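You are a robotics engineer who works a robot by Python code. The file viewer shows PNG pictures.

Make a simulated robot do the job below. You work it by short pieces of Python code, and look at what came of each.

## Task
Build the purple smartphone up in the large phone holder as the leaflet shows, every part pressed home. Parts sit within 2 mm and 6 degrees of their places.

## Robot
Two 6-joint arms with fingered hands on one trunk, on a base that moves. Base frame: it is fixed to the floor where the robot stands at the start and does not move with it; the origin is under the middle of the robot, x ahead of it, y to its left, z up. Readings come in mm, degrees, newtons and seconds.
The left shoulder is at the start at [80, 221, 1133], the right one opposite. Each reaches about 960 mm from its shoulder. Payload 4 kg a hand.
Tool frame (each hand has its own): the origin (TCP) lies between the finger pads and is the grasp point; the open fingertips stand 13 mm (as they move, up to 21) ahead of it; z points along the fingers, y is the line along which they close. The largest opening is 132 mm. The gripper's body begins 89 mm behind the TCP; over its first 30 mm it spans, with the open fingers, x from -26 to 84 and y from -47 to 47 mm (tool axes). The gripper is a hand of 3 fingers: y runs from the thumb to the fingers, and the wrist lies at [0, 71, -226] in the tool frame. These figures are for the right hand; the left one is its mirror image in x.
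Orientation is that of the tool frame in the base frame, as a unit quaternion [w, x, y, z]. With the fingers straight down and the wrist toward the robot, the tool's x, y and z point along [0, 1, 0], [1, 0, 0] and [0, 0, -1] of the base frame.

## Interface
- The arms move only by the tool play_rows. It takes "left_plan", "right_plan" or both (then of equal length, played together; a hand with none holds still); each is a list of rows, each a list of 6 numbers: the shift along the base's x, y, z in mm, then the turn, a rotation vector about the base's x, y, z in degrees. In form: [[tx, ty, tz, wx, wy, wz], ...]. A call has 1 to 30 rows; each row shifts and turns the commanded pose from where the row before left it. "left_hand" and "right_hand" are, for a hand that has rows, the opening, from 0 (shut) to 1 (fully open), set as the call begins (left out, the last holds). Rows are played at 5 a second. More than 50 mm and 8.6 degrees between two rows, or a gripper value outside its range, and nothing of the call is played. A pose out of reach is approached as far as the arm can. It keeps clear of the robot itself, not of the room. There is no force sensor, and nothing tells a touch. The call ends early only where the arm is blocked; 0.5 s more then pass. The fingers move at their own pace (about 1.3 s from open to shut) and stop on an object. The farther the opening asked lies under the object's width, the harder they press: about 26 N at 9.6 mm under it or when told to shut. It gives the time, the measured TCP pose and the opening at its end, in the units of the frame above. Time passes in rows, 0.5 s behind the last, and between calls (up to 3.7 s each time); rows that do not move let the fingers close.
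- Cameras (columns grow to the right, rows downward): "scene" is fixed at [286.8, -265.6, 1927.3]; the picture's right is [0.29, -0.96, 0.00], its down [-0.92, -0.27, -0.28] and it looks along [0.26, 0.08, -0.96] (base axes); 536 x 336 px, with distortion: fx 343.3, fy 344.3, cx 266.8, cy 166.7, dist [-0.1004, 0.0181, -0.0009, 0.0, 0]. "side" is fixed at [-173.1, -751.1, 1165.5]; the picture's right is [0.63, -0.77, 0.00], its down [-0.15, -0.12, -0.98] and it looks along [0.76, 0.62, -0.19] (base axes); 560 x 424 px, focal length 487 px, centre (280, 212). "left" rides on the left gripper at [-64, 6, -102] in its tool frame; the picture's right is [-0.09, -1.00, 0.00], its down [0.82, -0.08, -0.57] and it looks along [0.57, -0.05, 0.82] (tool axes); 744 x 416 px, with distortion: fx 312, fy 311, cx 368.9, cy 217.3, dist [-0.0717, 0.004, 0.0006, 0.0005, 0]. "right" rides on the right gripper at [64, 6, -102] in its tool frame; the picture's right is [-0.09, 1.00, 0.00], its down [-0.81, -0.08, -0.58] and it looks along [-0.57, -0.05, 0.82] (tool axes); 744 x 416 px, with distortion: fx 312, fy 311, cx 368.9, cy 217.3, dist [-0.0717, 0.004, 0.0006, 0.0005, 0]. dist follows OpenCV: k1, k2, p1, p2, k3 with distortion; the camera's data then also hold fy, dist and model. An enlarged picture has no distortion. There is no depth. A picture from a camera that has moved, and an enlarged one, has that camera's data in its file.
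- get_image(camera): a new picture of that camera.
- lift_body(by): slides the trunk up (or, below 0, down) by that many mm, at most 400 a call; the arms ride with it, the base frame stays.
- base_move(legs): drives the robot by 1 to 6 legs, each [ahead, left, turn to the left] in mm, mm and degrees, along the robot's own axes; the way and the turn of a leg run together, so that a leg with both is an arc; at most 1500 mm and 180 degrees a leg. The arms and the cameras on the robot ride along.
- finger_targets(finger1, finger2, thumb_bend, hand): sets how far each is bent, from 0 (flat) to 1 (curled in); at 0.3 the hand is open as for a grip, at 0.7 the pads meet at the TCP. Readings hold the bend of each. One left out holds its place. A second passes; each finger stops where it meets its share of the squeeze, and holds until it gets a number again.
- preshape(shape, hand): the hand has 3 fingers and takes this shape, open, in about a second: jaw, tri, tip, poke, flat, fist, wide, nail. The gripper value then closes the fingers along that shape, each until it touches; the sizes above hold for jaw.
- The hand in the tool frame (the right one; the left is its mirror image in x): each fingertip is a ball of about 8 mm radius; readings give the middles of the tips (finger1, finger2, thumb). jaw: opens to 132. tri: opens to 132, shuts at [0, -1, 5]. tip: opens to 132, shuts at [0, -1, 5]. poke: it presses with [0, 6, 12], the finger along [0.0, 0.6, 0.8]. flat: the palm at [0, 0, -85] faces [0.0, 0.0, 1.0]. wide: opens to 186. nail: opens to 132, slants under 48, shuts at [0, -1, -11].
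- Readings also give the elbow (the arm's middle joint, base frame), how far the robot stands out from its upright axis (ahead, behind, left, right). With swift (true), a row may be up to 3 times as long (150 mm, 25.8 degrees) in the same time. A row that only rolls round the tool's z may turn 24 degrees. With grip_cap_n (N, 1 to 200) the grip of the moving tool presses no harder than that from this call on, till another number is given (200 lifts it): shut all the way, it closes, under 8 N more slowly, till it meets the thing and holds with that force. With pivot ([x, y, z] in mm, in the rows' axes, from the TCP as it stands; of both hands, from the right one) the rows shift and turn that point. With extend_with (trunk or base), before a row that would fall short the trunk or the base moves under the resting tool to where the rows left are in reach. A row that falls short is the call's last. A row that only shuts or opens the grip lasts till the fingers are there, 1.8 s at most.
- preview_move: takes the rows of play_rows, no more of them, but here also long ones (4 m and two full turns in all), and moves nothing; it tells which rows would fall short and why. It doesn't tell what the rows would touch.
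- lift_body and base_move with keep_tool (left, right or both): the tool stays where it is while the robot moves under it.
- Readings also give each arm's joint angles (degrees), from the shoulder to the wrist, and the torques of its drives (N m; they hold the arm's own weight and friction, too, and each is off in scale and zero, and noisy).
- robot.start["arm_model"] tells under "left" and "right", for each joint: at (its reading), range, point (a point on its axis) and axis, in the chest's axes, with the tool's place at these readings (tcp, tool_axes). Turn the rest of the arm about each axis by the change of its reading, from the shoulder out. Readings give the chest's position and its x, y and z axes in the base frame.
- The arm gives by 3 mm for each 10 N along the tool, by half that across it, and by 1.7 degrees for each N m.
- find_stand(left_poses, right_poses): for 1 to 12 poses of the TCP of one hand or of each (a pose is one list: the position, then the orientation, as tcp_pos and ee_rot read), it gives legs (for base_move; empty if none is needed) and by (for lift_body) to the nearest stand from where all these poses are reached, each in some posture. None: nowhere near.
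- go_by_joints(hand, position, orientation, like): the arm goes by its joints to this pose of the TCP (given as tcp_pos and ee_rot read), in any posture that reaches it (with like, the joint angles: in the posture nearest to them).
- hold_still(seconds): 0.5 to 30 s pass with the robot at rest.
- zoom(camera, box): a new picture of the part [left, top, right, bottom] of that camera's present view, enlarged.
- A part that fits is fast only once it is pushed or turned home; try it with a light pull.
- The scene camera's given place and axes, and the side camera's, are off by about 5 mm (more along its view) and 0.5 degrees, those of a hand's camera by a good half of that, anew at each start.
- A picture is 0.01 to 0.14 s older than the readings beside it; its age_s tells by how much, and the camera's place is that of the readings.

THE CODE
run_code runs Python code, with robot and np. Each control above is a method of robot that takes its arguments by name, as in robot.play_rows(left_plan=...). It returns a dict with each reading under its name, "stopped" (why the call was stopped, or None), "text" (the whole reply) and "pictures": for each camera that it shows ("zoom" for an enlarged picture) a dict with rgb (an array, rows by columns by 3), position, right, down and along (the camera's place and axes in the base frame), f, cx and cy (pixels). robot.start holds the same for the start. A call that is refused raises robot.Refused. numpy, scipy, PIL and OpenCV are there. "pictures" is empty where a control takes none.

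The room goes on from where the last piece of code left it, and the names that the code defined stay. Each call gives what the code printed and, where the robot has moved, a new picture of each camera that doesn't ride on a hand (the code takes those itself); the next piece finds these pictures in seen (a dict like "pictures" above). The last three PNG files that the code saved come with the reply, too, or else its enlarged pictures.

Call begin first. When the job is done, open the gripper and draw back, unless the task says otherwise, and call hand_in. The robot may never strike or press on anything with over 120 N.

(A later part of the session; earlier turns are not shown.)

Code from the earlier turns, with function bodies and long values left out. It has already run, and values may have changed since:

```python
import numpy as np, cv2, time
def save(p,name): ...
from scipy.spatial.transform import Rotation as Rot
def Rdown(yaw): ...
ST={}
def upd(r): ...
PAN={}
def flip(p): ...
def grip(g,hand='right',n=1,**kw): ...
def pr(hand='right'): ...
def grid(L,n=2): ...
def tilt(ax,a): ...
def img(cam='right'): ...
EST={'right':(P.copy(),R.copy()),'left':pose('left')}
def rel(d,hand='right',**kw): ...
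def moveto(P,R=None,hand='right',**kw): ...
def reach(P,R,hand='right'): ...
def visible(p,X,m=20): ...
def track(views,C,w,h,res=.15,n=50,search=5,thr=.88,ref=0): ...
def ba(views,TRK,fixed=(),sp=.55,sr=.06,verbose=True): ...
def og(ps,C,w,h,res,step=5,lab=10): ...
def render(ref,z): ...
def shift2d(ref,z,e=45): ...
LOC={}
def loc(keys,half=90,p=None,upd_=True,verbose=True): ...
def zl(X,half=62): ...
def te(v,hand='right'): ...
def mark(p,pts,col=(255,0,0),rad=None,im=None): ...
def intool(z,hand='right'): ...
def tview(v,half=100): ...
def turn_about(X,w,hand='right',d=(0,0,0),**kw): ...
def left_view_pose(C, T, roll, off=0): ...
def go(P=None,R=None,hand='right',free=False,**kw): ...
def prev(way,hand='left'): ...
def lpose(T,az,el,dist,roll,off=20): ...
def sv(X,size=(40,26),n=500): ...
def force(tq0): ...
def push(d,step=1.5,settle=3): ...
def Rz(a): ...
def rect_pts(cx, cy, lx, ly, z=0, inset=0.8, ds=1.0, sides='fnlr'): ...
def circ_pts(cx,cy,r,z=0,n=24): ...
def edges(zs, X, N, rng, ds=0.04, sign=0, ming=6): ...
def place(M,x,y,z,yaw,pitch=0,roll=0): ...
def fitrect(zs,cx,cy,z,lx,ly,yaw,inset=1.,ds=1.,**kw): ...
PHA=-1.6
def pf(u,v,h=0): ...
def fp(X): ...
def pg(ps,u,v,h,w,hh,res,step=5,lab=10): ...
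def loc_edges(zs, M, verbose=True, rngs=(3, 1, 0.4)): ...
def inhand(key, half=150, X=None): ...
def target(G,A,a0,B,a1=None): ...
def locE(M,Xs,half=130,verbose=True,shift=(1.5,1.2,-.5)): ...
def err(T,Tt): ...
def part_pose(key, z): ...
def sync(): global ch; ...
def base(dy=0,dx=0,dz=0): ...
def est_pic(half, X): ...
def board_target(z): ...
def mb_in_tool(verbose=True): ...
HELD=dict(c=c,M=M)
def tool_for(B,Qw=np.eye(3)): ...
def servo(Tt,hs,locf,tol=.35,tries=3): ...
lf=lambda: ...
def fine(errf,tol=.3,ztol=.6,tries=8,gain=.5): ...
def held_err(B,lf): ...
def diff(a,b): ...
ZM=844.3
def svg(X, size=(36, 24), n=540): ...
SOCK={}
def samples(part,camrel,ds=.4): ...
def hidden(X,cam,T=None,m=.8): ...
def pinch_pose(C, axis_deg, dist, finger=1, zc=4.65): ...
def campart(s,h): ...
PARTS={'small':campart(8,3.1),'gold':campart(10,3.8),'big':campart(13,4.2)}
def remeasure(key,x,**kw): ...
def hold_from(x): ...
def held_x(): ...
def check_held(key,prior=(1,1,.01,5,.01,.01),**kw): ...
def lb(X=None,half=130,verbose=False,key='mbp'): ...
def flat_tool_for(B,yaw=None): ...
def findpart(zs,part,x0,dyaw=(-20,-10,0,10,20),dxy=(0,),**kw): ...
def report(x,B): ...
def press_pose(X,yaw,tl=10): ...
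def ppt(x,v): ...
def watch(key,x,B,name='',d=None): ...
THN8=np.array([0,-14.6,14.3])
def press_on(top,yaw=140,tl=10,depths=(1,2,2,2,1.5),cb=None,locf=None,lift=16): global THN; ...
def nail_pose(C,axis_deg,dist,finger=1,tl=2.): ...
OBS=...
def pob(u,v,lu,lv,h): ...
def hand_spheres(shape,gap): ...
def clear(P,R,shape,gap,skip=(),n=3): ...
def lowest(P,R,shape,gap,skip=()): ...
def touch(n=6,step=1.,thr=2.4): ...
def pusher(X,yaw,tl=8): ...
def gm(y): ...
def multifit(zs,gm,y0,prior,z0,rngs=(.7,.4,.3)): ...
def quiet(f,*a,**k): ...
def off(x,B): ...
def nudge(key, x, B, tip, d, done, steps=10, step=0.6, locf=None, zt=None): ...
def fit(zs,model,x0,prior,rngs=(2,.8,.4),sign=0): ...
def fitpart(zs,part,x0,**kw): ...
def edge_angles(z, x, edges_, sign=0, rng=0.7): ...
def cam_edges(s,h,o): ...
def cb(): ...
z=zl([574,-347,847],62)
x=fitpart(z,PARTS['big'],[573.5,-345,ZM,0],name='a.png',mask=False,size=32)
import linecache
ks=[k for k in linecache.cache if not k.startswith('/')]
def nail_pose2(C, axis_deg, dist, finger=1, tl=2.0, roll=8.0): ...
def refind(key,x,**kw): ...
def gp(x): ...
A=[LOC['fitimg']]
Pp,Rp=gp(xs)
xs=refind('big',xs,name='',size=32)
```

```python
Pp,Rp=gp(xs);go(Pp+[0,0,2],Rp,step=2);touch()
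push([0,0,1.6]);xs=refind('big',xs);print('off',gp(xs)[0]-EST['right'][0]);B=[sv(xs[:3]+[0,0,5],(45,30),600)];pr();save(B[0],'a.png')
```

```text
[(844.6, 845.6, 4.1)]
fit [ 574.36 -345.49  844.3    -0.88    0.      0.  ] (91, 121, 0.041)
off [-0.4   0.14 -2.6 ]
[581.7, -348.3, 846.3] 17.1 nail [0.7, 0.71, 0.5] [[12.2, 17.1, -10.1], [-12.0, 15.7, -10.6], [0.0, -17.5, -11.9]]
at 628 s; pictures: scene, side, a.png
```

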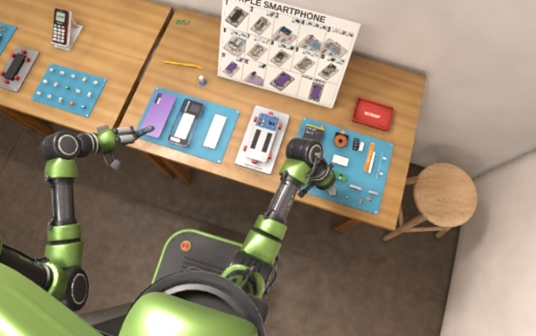

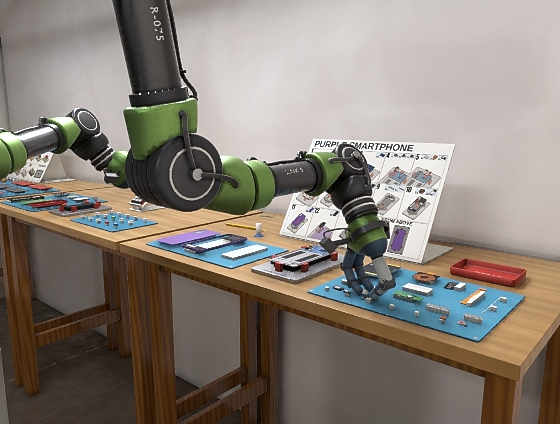

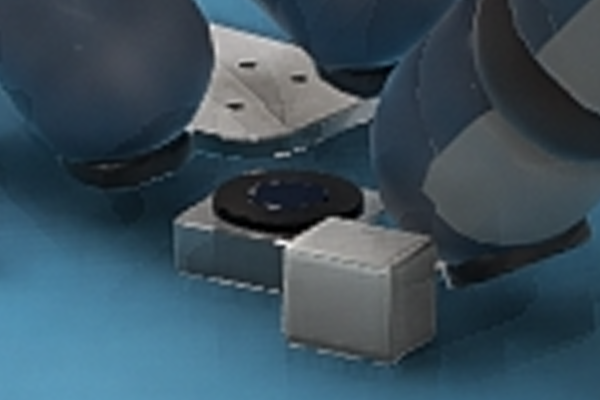

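```python
def gp(x): return nail_pose2(x[:3]+[3.2,0,0],90.8+x[3],26.2,1,roll=8)
Pp,Rp=gp(xs);print(clear(Pp,Rp,'nail',17,n=5));go(Pp+[0,0,3],Rp,step=2);touch()
push([0,0,1.2]);xs=refind('big',xs);print('off',gp(xs)[0]-EST['right'][0]);B=[sv(xs[:3]+[0,0,5],(45,30),600)];pr();save(B[0],'a.png')
```

```text
[(1.4, 'p_big', 'th'), (1.4, 'p_shield', 'f2'), (2.1, 'shield', 'f2n'), (4.0, 'big', 'f1'), (7.9, 'ear', 'f1')]
[(845.6, 844.7, 2.5)]
fit [ 574.82 -345.52  844.3    -0.78    0.      0.  ] (79, 121, 0.049)
off [ 0.46 -0.02 -3.2 ]
[582.6, -349.6, 846.9] 17.0 nail [0.7, 0.71, 0.5] [[12.2, 17.1, -10.1], [-12.0, 15.7, -10.6], [0.3, -18.0, -11.2]]
at 631 s; pictures: scene, side, a.png
```

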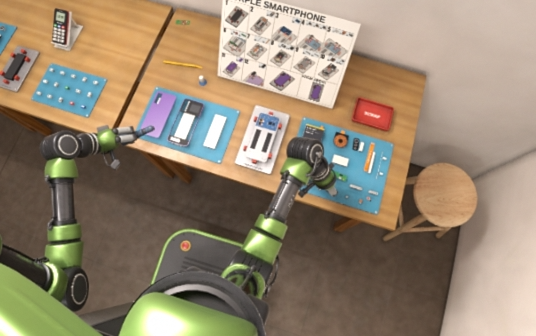

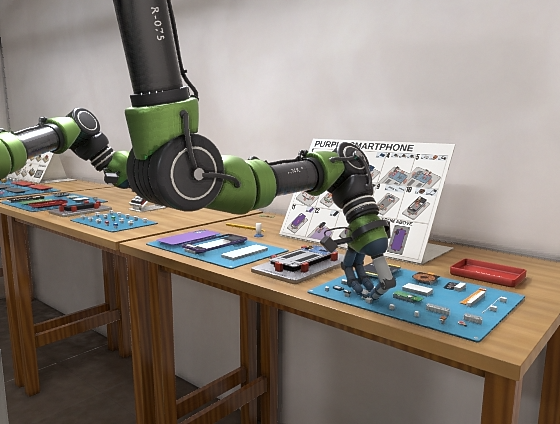

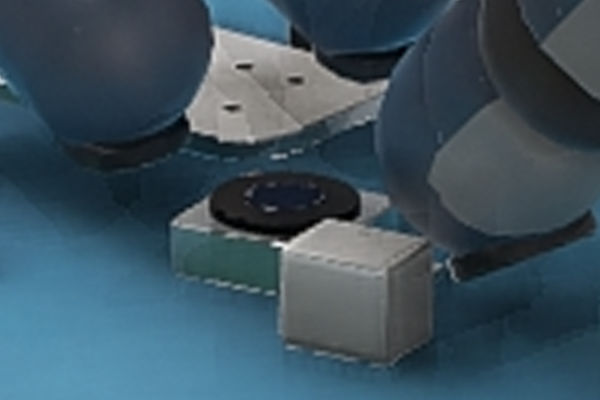

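```python
push([0,0,2]);push([0.4,0,-1.5]);touch(n=6,thr=3.2);pr()
xs=refind('big',xs);print('off',gp(xs)[0]-EST['right'][0]);B=[sv(xs[:3]+[0,0,5],(45,30),600)];save(B[0],'a.png')
```

```text
[(846.3, 845.7, -1.2), (845.3, 844.4, -0.1), (844.3, 844.4, -1.3), (843.3, 844.0, -1.1), (842.3, 842.9, 0.5), (841.3, 843.0, 5.2)]
[582.0, -348.9, 843.0] 17.2 nail [0.7, 0.71, 0.5] [[12.2, 17.1, -10.1], [-12.0, 15.7, -10.6], [0.3, -16.8, -12.9]]
fit [ 573.66 -344.45  844.3    -0.42    0.      0.  ] (70, 112, 0.031)
off [-1.08  1.08  2.3 ]
at 639 s; pictures: scene, side, a.png
```

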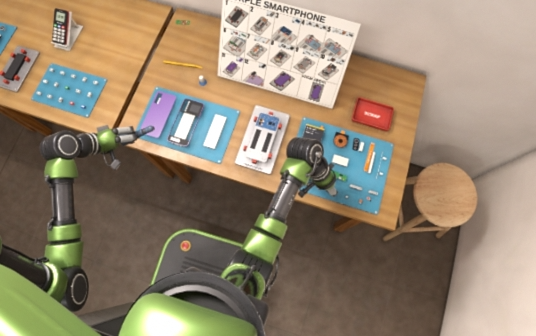

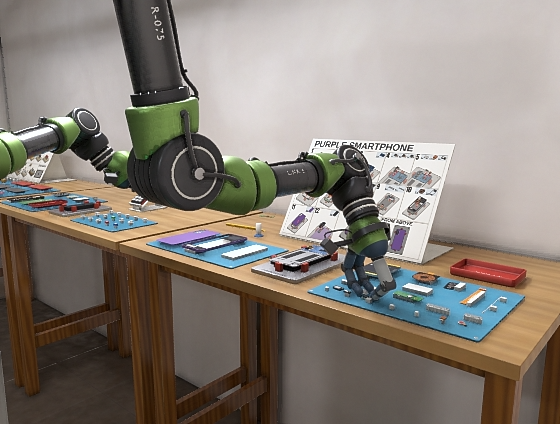

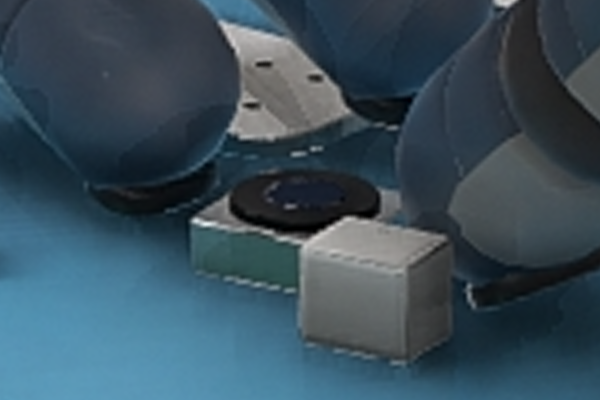

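```python
push([0,0,2.]);xs=refind('big',xs);print('off',gp(xs)[0]-EST['right'][0])
grip(0.0,grip_cap_n=5,n=1);grip(0.,n=3);pr();xg=refind('big',xs,name='',size=32);A=[LOC['fitimg']];B=[sv(xs[:3]+[0,0,5],(45,30),600)];hold_from(xg)
rel([0,0,8],step=4);pr();check_held('big',name='',size=32);A.append(LOC['fitimg']);B.append(sv(xs[:3]+[0,0,9],(45,30),600))
save(np.vstack([grid(A),grid(B)]),'a.png')
```

```text
fit [ 574.06 -345.24  844.3    -0.79    0.      0.  ] (70, 121, 0.025)
off [-0.69  0.26  0.3 ]
[583.0, -349.7, 843.6] 5.3 nail [0.72, 0.76, 0.56] [[12.5, 12.7, -10.0], [-12.3, 6.5, -11.7], [0.2, -11.8, -12.0]]
fit [ 573.51 -343.49  844.3    -7.75    0.      0.  ] (47, 90, 0.01)
in tool [11.29 -0.58 -2.41]
[582.8, -347.1, 850.4] 4.7 nail [0.72, 0.76, 0.56] [[12.6, 14.2, -9.9], [-12.3, 6.5, -11.7], [0.2, -11.8, -12.0]]
fit [ 573.28 -342.6   852.28   -8.91   -0.11    0.09] (51, 98, 0.085)
in tool [11.91  0.1  -2.46]
at 643 s; pictures: scene, side, a.png
```

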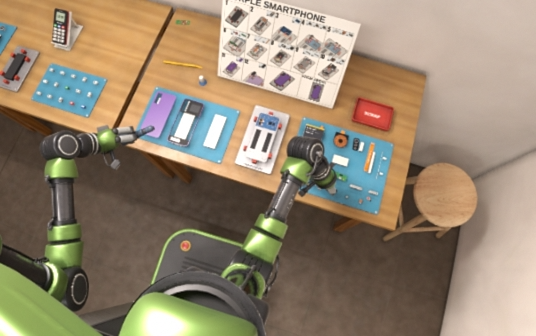

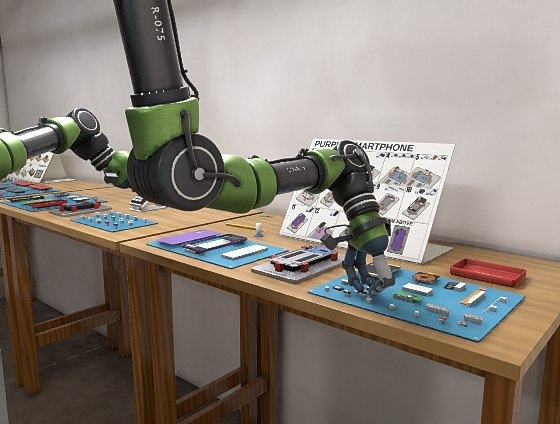

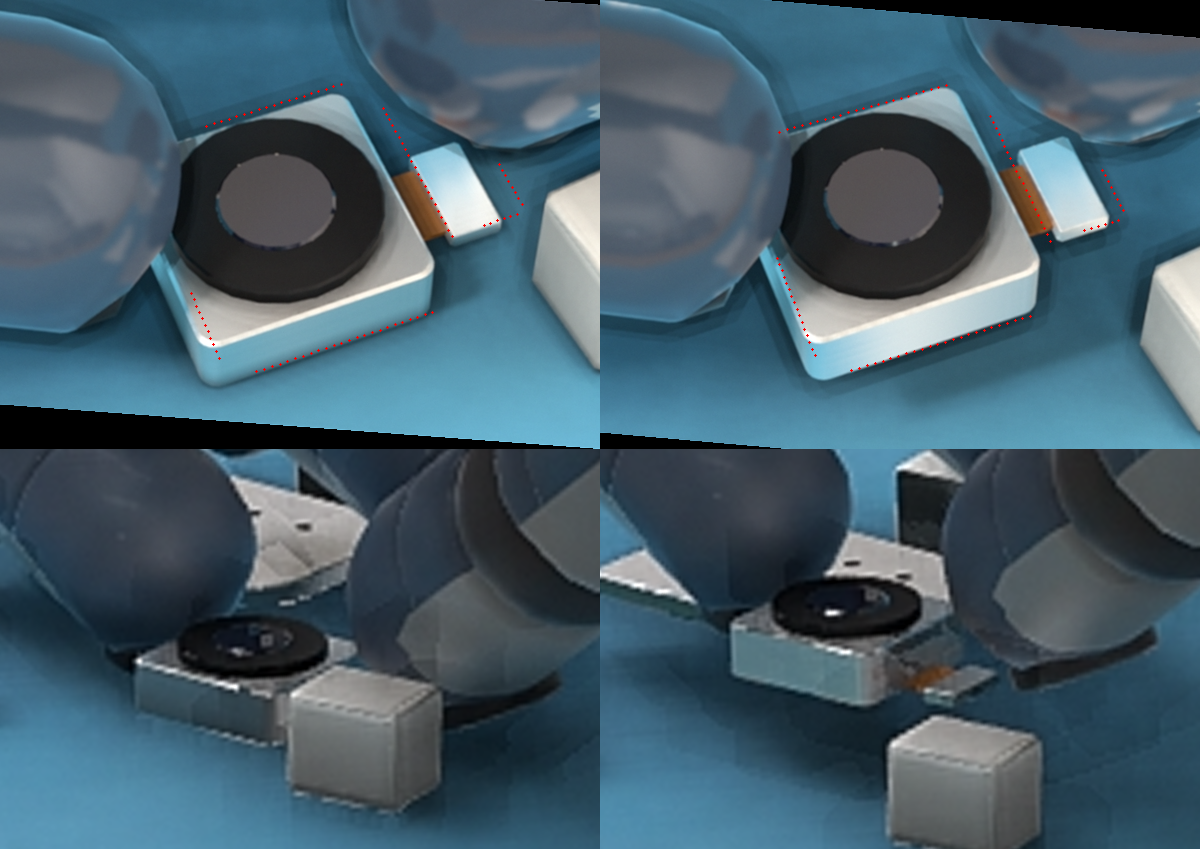

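```python
PARTS['bigh']=dict(h=4.2,boxes=[(0,0,13,13,0,4.2,1.5,'fnr'),(0,0,13,13,4.2,4.2,1.5,'n'),(0,-10.5,6,3.0,1,1,.5,'nrl')],circles=[(0,0,3.1,5.2)])
z=est_pic(62,te(HELD['c']));x0=held_x()
x=findpart(z,PARTS['bigh'],x0+[0,1,0,3,0,0],dyaw=(-4,0,4),dxy=(-1,0,1),mask=False,name='',size=32);A=[LOC['fitimg']]
x=fitpart(z,PARTS['bigh'],x,prior=(1,1,1,5,8,8),mask=False,rngs=(.6,.4,.3),name='',size=32);A.append(LOC['fitimg'])
save(grid(A),'a.png');save(sv(x[:3]+[0,-4,3],(36,24),900),'b.png');pr()
```

```text
fit [ 573.54 -341.64  852.28   -7.43   -0.11    0.09] (110, 152, 0.035)
fit [ 573.86 -341.97  851.48   -8.05    0.93   -1.08] (125, 152, 0.016)
[582.8, -347.1, 850.4] 4.7 nail [0.72, 0.76, 0.56] [[12.6, 14.2, -9.9], [-12.3, 6.5, -11.7], [0.2, -11.8, -12.0]]
at 643 s; pictures: a.png, b.png
```

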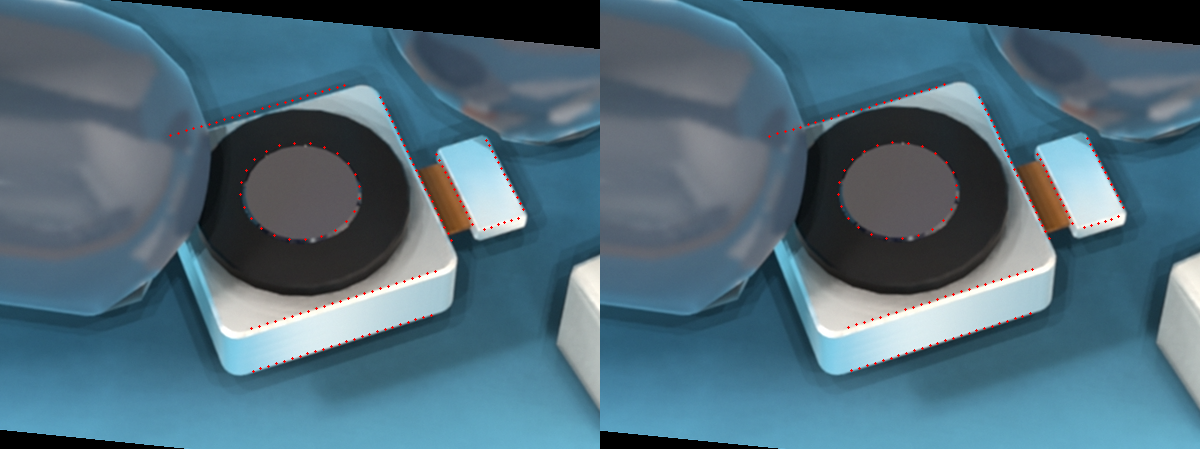

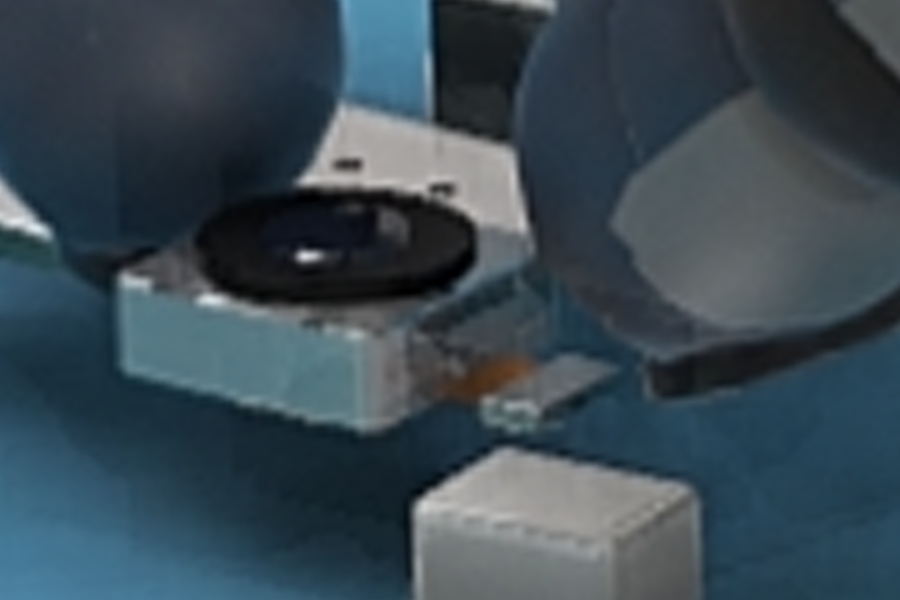

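```python
hold_from(x);c0=HELD['c'].copy();M0=HELD['M'].copy()
rel([0,0,4],step=4);upd(robot.hold_still(seconds=4));pr()
x=check_held('bigh',prior=(1,1,.3,5,8,8),mask=False,rngs=(1,.5,.3),name='a.png',size=32)
print(HELD['c']-c0,Rot.from_matrix(HELD['M']@M0.T).as_rotvec(degrees=True))
Bs=pf(*SOCK['big'],1);Pt,Rt_=flat_tool_for(Bs);print(Pt,reach(Pt,Rt_)[0],reach(Pt+[0,0,25],Rt_)[0],clear(Pt,Rt_,'nail',9,n=5),lowest(Pt,Rt_,'nail',9),lowest(Pt,Rt_,'nail',18))
```

```text
in tool [11.79  0.9  -1.61]
[583.5, -347.2, 854.4] 5.3 nail [0.72, 0.76, 0.56] [[12.3, 12.6, -10.3], [-12.3, 6.5, -11.7], [0.2, -11.8, -12.0]]
fit [ 573.77 -342.36  855.45   -8.04    0.56   -0.21] (123, 152, 0.012)
in tool [11.7   0.5  -1.58]
[-0.09 -0.4   0.03] [-1.01 -0.07  0.07]
[ 752.03 -119.08  867.13] 15.398394170792642 10.940134580844756 [(-0.6, 'wallL', 'f1n'), (0.3, 'board', 'thn'), (1.3, 'floor', 'thn'), (2.0, 'wallT', 'thn'), (3.3, 'cl5', 'thn')] (0.75, (0.2, 'wallL', 'f1n')) (0.5, (0.2, 'wallL', 'f1n'))
at 648 s; pictures: scene, side, a.png
```

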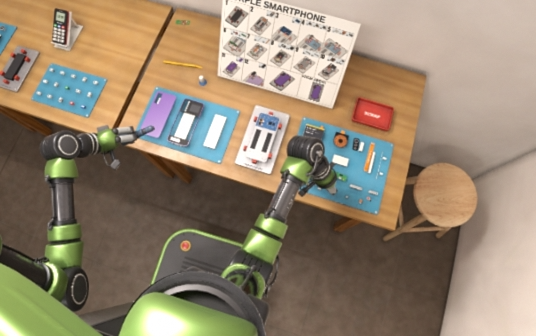

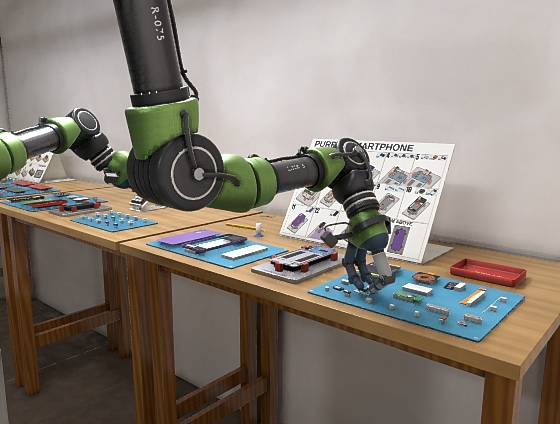

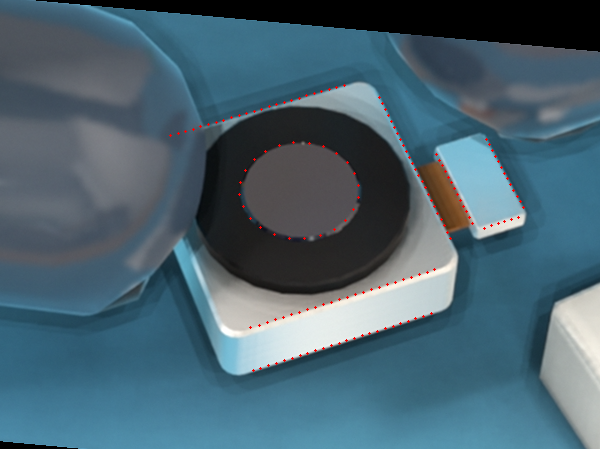

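```python
rel([0,0,30],step=8);go(Pt+[0,0,16],Rt_,step=15);pr();lb(verbose=True)
x=check_held('bigh',prior=(1,1,.3,5,8,8),mask=False,rngs=(1,.5,.3),name='a.png',size=32);save(flip(img()),'b.png')
```

```text
[750.6, -118.6, 882.2] 5.3 nail [0.72, 0.76, 0.56] [[12.3, 12.6, -10.3], [-12.3, 6.5, -11.7], [0.2, -11.8, -12.0]]
loc n 47 [-0.21  1.27  0.48  0.16 -0.02 -0.05] res 0.017
fit [ 740.45 -112.7   883.21   -2.19   -0.72   -0.46] (119, 152, 0.035)
in tool [11.85  0.48 -1.48]
at 654 s; pictures: scene, side, a.png, b.png
```

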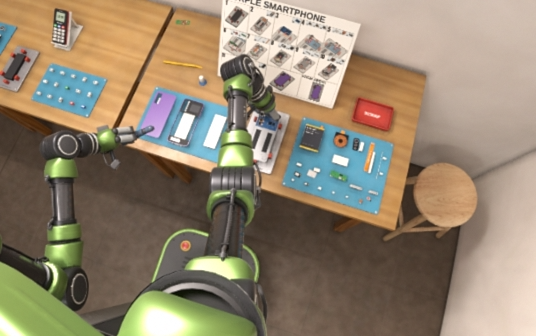

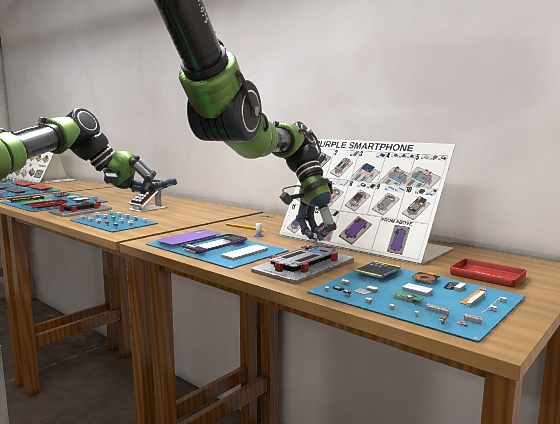

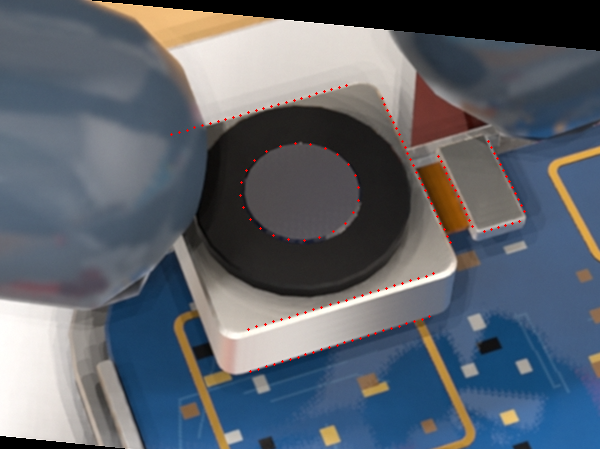

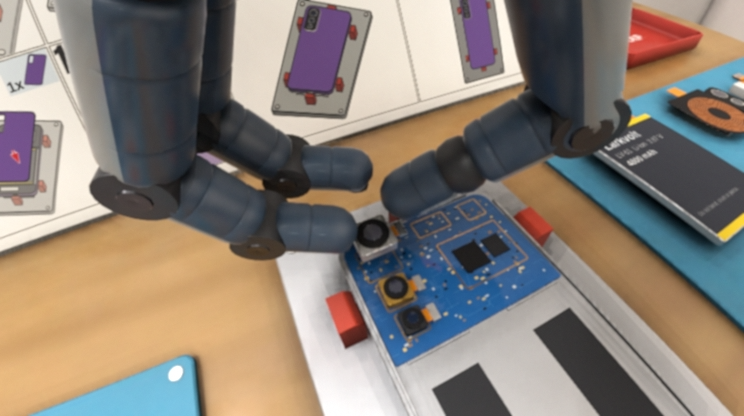

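```python
Pt,Rt_=flat_tool_for(Bs,PHA);go(Pt+[0,0,5],Rt_,step=3);lb();tq=ST['right_joint torques'];go(Pt+[0,0,1.3],Rt_,step=1.5);print(force(tq))
ok=fine(lambda:held_err(Bs+[0,0,1.1],lb),tol=.42,ztol=.6,gain=.6);print(force(tq))
x=check_held('bigh',prior=(1,1,.3,5,8,8),mask=False,rngs=(1,.5,.3),name='a.png',size=32);report(x,Bs)
save(sv(Bs+[0,0,3],(48,30),800),'b.png')
```

```text
1.4622941349837615
  e [ 0.59 -0.01 -0.34];  e [ 0.41 -0.03  0.55]; ok
1.9001298728415035
fit [ 740.99 -114.39  867.72   -1.15    1.59   -0.13] (127, 152, 0.012)
in tool [11.65  0.46 -1.42]
off u,v [-0.22 -0.07] yaw 0.4
at 657 s; pictures: scene, side, a.png, b.png
```

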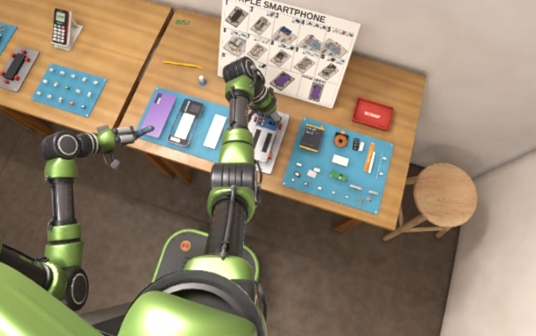

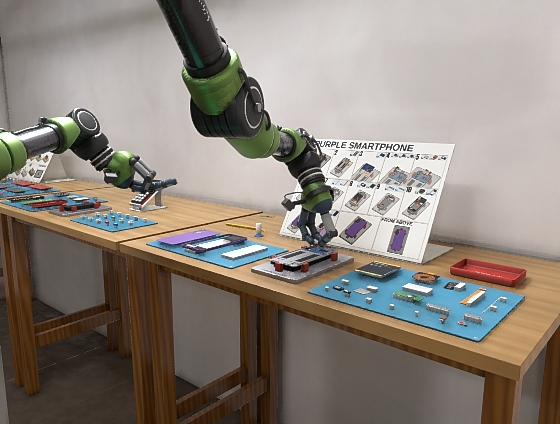

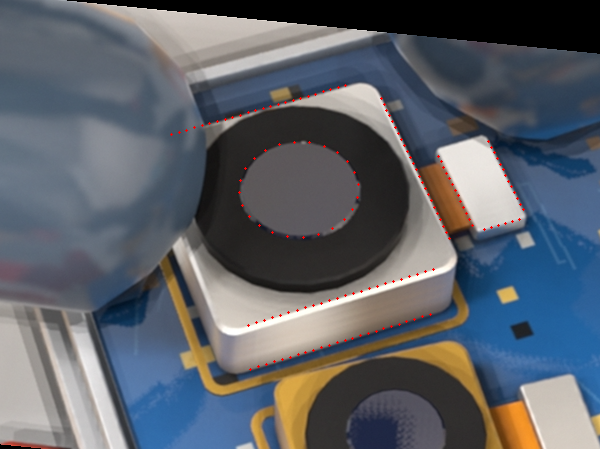

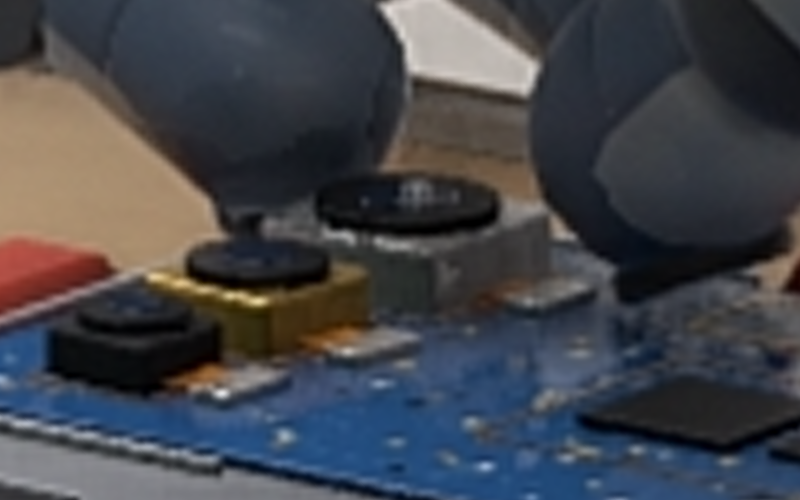

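```python
grip(.1,n=4);pr();lb();x=quiet(findpart,zl(Bs,62),PARTS['bigh'],np.r_[Bs,PHA],dyaw=(-8,0,8),name='',mask=False,size=32);report(x,Bs);A=[LOC['fitimg']]
rel([0,0,22],step=5);grip(.3);lb();x=findpart(zl(Bs,62),PARTS['bigh'],x,dyaw=(0,),name='',mask=False,size=32);report(x,Bs);A.append(LOC['fitimg']);save(grid(A),'a.png')
```

```text
[752.4, -120.6, 866.6] 13.2 nail [0.71, 0.72, 0.52] [[11.8, 14.8, -9.6], [-11.8, 13.8, -10.7], [0.4, -15.6, -11.7]]
off u,v [-0.06 -0.05] yaw 0.6
fit [ 741.13 -114.37  867.2    -0.85    0.     -0.  ] (108, 152, 0.036)
off u,v [-0.08 -0.04] yaw 0.8
at 661 s; pictures: scene, side, a.png
```

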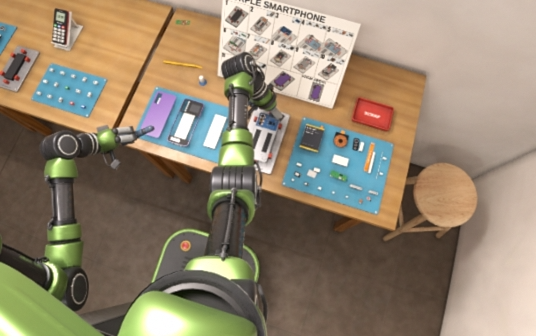

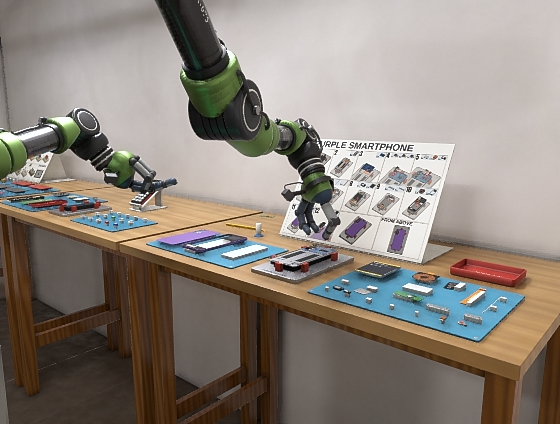

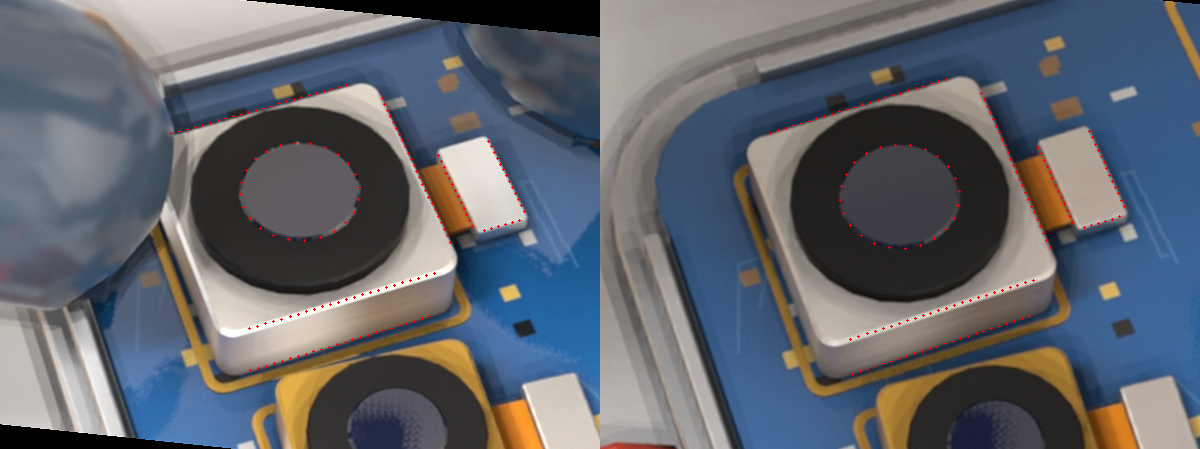

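```python
rel([0,0,14],step=7);upd(robot.preshape(shape='jaw',hand='right'))
OBS['big']=(x[0],x[1],13,13,x[3],Bs[2]+5.4)
top=np.r_[x[:2],Bs[2]+5.4];THN=THN8;Pp,Rp=press_pose(top,140,10);print(clear(Pp,Rp,'jaw',10.6,skip=('big',)))
go(Pp+[0,0,16],Rp,step=8,right_hand=.08)
A=[]
press_on(top,cb=lambda:A.append(sv(top,(36,24),360)) if len(A)<1 else None)
grip(.3);x=watch('big',x,Bs,name='b.png');save(A[0],'a.png');XB=x.copy()
```

```text
[(5.2, 'small', 'f1n'), (5.3, 'board', 'thn'), (5.9, 'gold', 'th')]
depth 1 F 4.9 | depth 3 F 7.4 | depth 5 F 10.6 | depth 7 F 14.1 | depth 8.5 F 15.9 | fit [ 740.92 -114.28  867.2    -0.33    0.     -0.  ] (88, 121, 0.075)
off u,v [-0.29  0.03] yaw 1.3
at 681 s; pictures: scene, side, b.png, a.png
```

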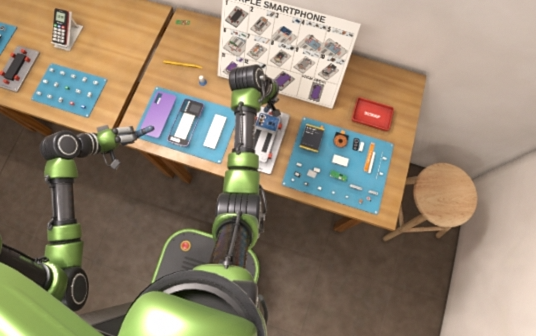

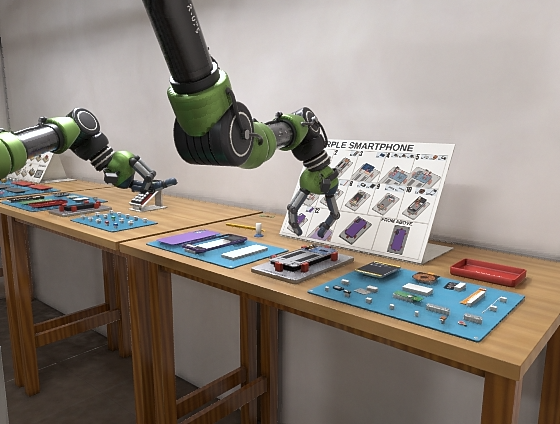

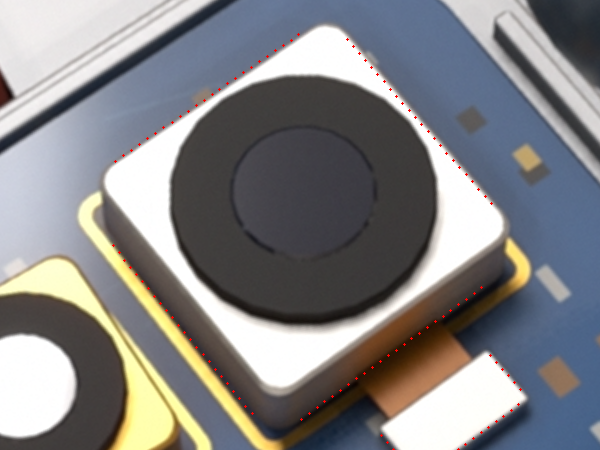

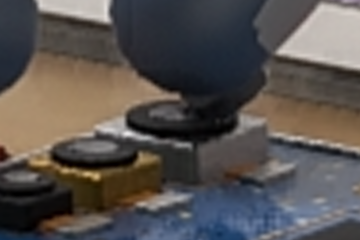

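```python
print([PAN[i].shape if not isinstance(PAN[i],dict) else PAN[i]['rgb'].shape for i in PAN])
save(PAN[5],'a.png');save(PAN[6],'b.png');save(PAN[7],'c.png')
```

```text
[(863, 863, 3), (863, 863, 3), (863, 863, 3), (863, 863, 3), (863, 863, 3), (863, 863, 3), (863, 1136, 3), (863, 1136, 3), (863, 863, 3), (863, 863, 3), (863, 863, 3), (863, 863, 3), (863, 863, 3), (863, 863, 3)]
at 681 s; pictures: a.png, b.png, c.png
```

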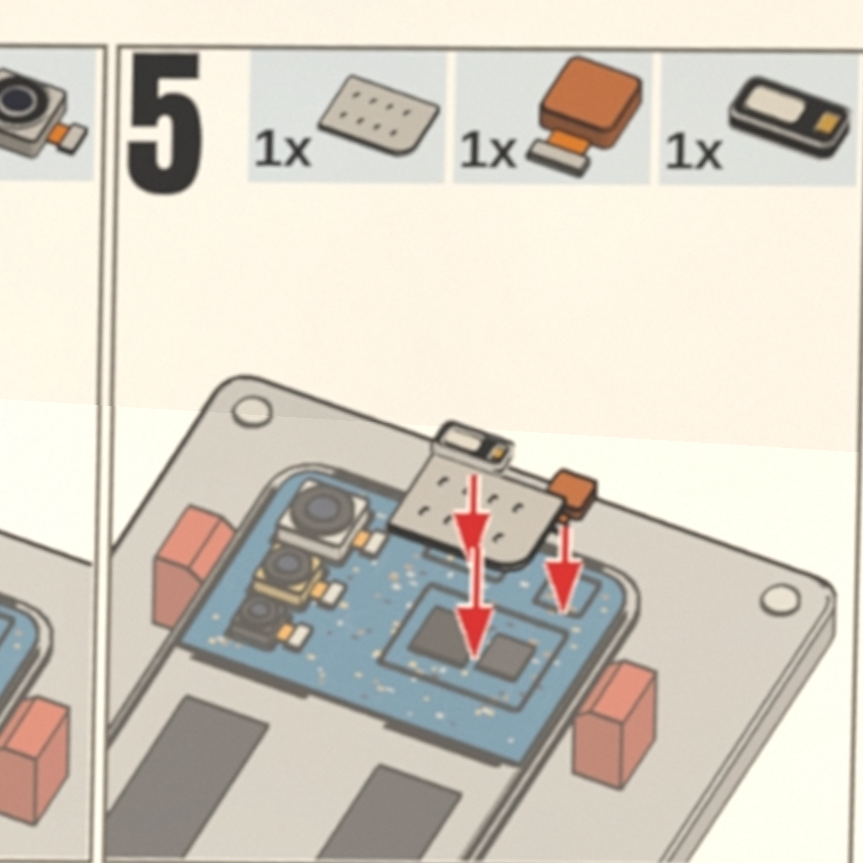

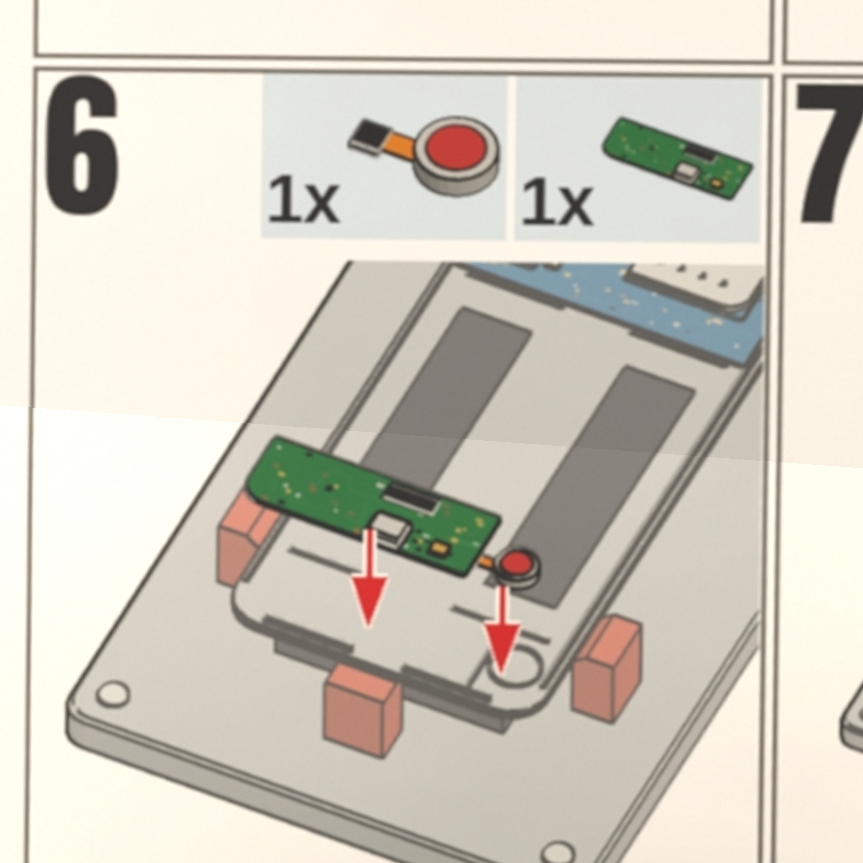

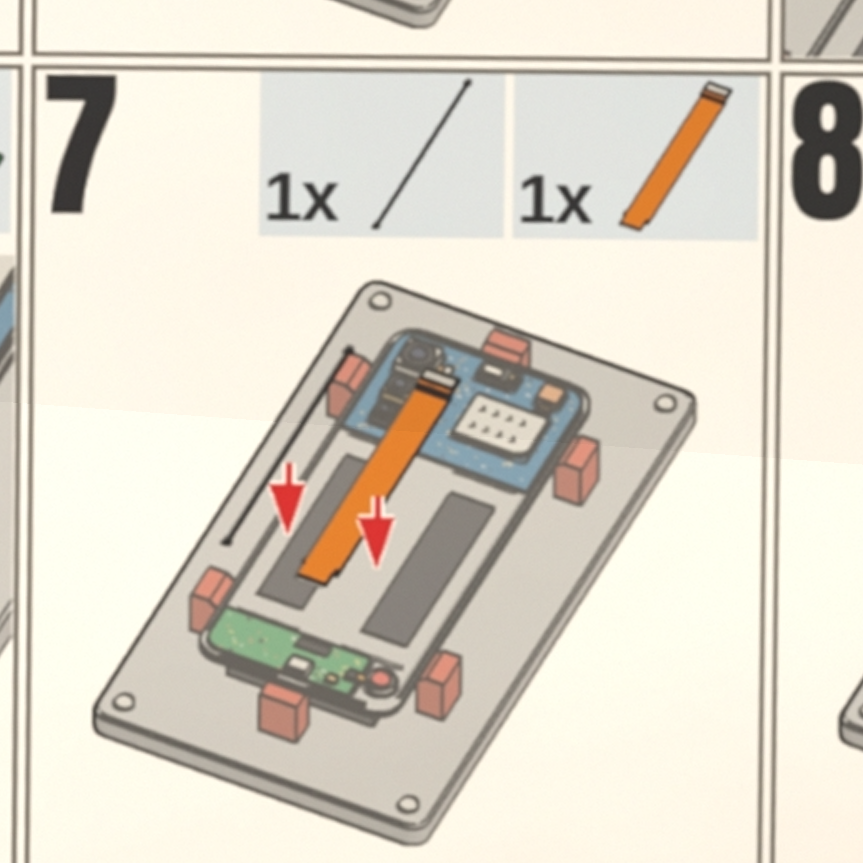

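```python
OBS['big_c']=pob(67.8,12.6,6,3,2);OBS['gold_c']=pob(52.8,14,6,3,2)
rel([0,0,15],step=10);go([690,-220,915],Rdown(105),right_hand=.45);upd(robot.preshape(shape='nail',hand='right'));grip(.42)
go([602,-322,875],Rdown(80))
z=est_pic(100,[601,-322,845]);save(og([z],[601,-322,845.6],60,46,.06),'a.png');save(sv([601,-322,846],(44,22),900),'b.png');pr()
```

```text
[601.8, -322.0, 873.6] 55.5 nail [0.55, 0.55, 0.48] [[12.2, 36.3, -5.9], [-12.3, 36.0, -4.5], [0.7, -36.8, -7.7]]
at 688 s; pictures: scene, side, a.png, b.png
```

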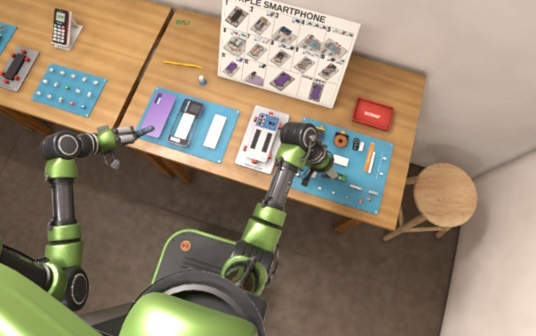

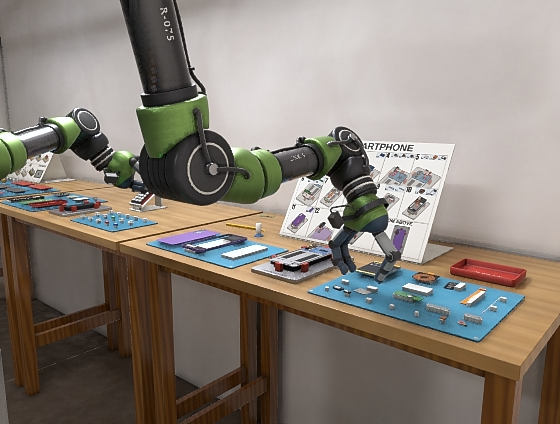

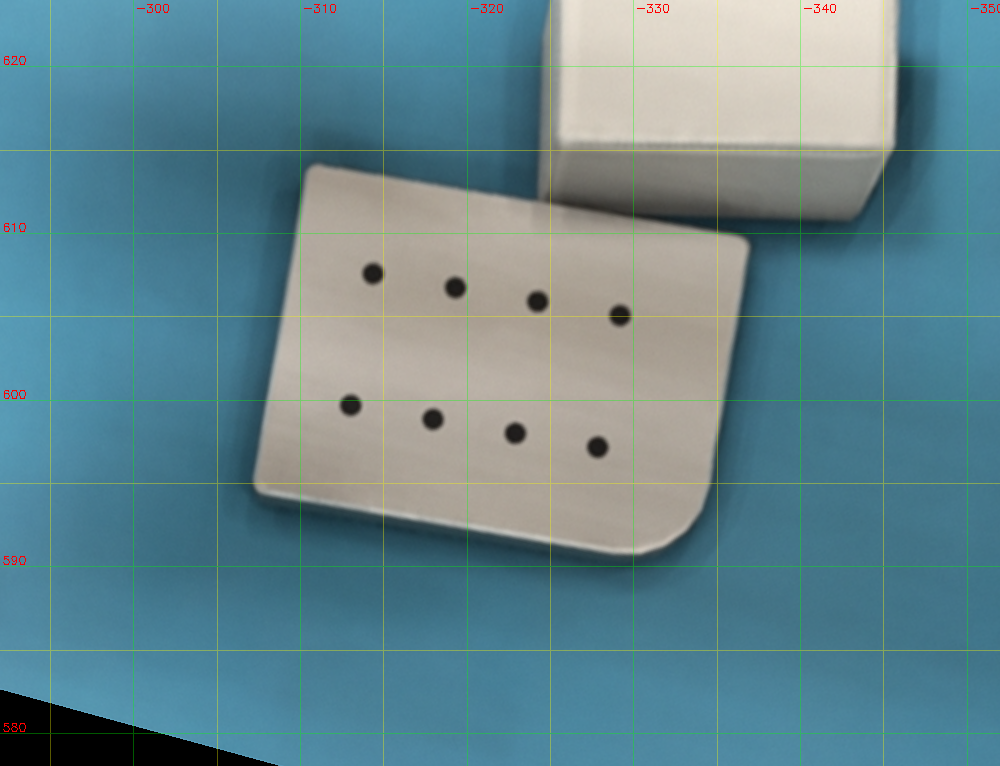

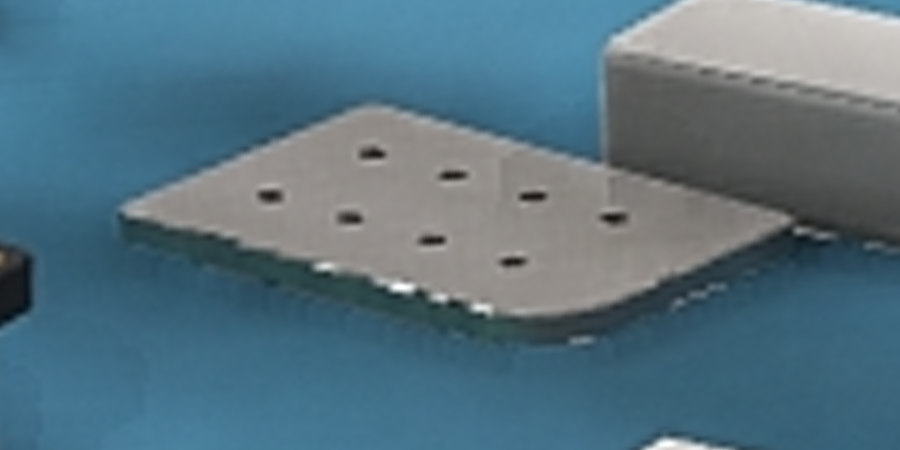

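```python
PARTS['shield']=dict(h=1.5,boxes=[(0,0,20,27,1.5,1.5,4.5,'fnlr')],circles=[(a,b,.65,1.5) for a in(-4,4) for b in(-7.5,-2.5,2.5,7.5)])
xs=findpart(zl([602,-322,845],62),PARTS['shield'],[602.1,-322,ZM,-10],dyaw=(0,),mask=False,name='a.png',size=40)
OBS['shield']=(xs[0],xs[1],20,27,xs[3],ZM+1.5)
def nail3(C,axis_deg,tl=2.):
    R=Rdown(axis_deg)@tilt('x',tl);return np.array(C,float)-R@[0,0,-1.5],R
Pp,Rp=nail3(xs[:3],90+xs[3]);print(Pp)
for g in (20,24,28,32): print(g,clear(Pp,Rp,'nail',g,n=5))
Bs=pf(*SOCK['shield'],1);Pt,Rt_=nail3(Bs,90+PHA)
for g in (20,24,28): print(g,lowest(Pt,Rt_,'nail',g),clear(Pt,Rt_,'nail',g,n=5))
```

```text
fit [ 602.01 -322.01  844.3    -9.66    0.      0.  ] (68, 148, 0.021)
[ 602.   -322.06  842.8 ]
20 [(-1.8, 'p_spk', 'f2'), (-0.5, 'shield', 'f2n'), (1.5, 'spk', 'f1'), (4.1, 'p_shield', 'th'), (20.4, 'ear', 'f1')]
24 [(-1.7, 'p_spk', 'f2'), (1.0, 'spk', 'f1'), (1.5, 'shield', 'f2n'), (4.4, 'p_shield', 'th'), (20.8, 'gb', 'th')]
28 [(-1.8, 'p_spk', 'f2'), (0.7, 'spk', 'f1'), (3.5, 'shield', 'f2n'), (4.8, 'p_shield', 'th'), (20.1, 'gb', 'th')]
32 [(-2.0, 'p_spk', 'f2'), (0.2, 'spk', 'f1'), (5.2, 'p_shield', 'th'), (5.3, 'shield', 'f2'), (19.5, 'gb', 'th')]
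20 (2.0, (0.1, 'big', 'f2')) [(-1.9, 'big', 'f2'), (-0.2, 'small', 'f1'), (0.1, 'board', 'f1n'), (1.0, 'cl2', 'th'), (1.1, 'floor', 'f1n')]
24 (2.25, (0.1, 'big', 'f2')) [(-1.9, 'big', 'f2'), (-0.6, 'small', 'f1'), (-0.0, 'board', 'f1n'), (0.4, 'cl2', 'th'), (0.6, 'wallR', 'thn')]
28 (2.75, (0.2, 'big', 'f2')) [(-2.5, 'big', 'f2'), (-0.7, 'small', 'f1'), (-0.3, 'cl2', 'thn'), (-0.1, 'board', 'f1n'), (-0.0, 'big_c', 'f2n')]
at 688 s; pictures: a.png
```

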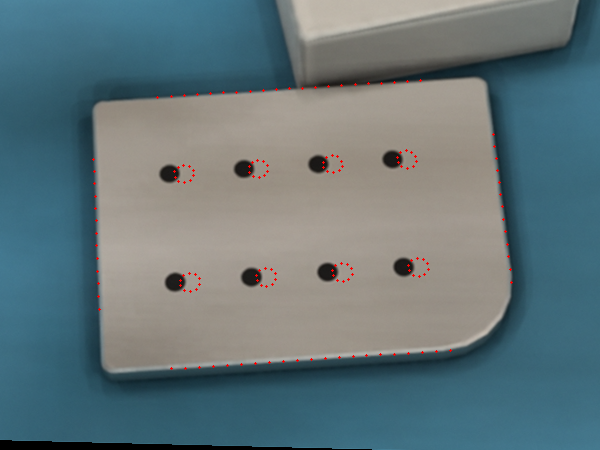

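```python
PARTS['shield']['circles']=[(a,b,.65,1.5) for a in(-4,4) for b in(-6.5,-1.5,3.5,8.5)]
def gp(x): return nail_pose2(x[:3],90+x[3],36,-1,tl=1.8,roll=3)
Pp,Rp=gp(xs);print(Pp,clear(Pp,Rp,'nail',26,n=5))
grip(.2,grip_cap_n=5)
go(Pp+[0,0,16],Rp,step=5);xs=refind('shield',xs,mask=False)
Pp,Rp=gp(xs);go(Pp+[0,0,5],Rp,step=3);xs=refind('shield',xs,mask=False,name='a.png',size=44)
Pp,Rp=gp(xs);go(Pp+[0,0,2.5],Rp,step=2);touch(thr=3.2);pr()
save(sv(xs[:3]+[0,0,5],(60,30),900),'b.png')
```

```text
[ 595.83 -323.03  843.1 ] [(2.9, 'shield', 'f2n'), (3.1, 'p_shield', 'th'), (3.5, 'spk', 'f1'), (6.1, 'p_spk', 'f2'), (7.7, 'ear', 'f1')]
fit [ 602.23 -322.45  844.3    -9.48    0.     -0.  ] (134, 148, 0.021)
fit [ 602.18 -322.54  844.3    -9.46    0.     -0.  ] (131, 148, 0.031)
[(844.6, 845.5, 0.1), (843.6, 845.3, -1.4), (842.6, 842.7, -0.9), (841.6, 842.5, 0.4), (840.6, 842.8, 1.4), (839.6, 842.7, 3.1)]
[596.5, -323.8, 842.7] 26.3 nail [0.67, 0.67, 0.48] [[11.7, 21.1, -9.4], [-12.1, 21.6, -10.8], [0.1, -22.0, -11.8]]
at 699 s; pictures: scene, side, a.png, b.png
```

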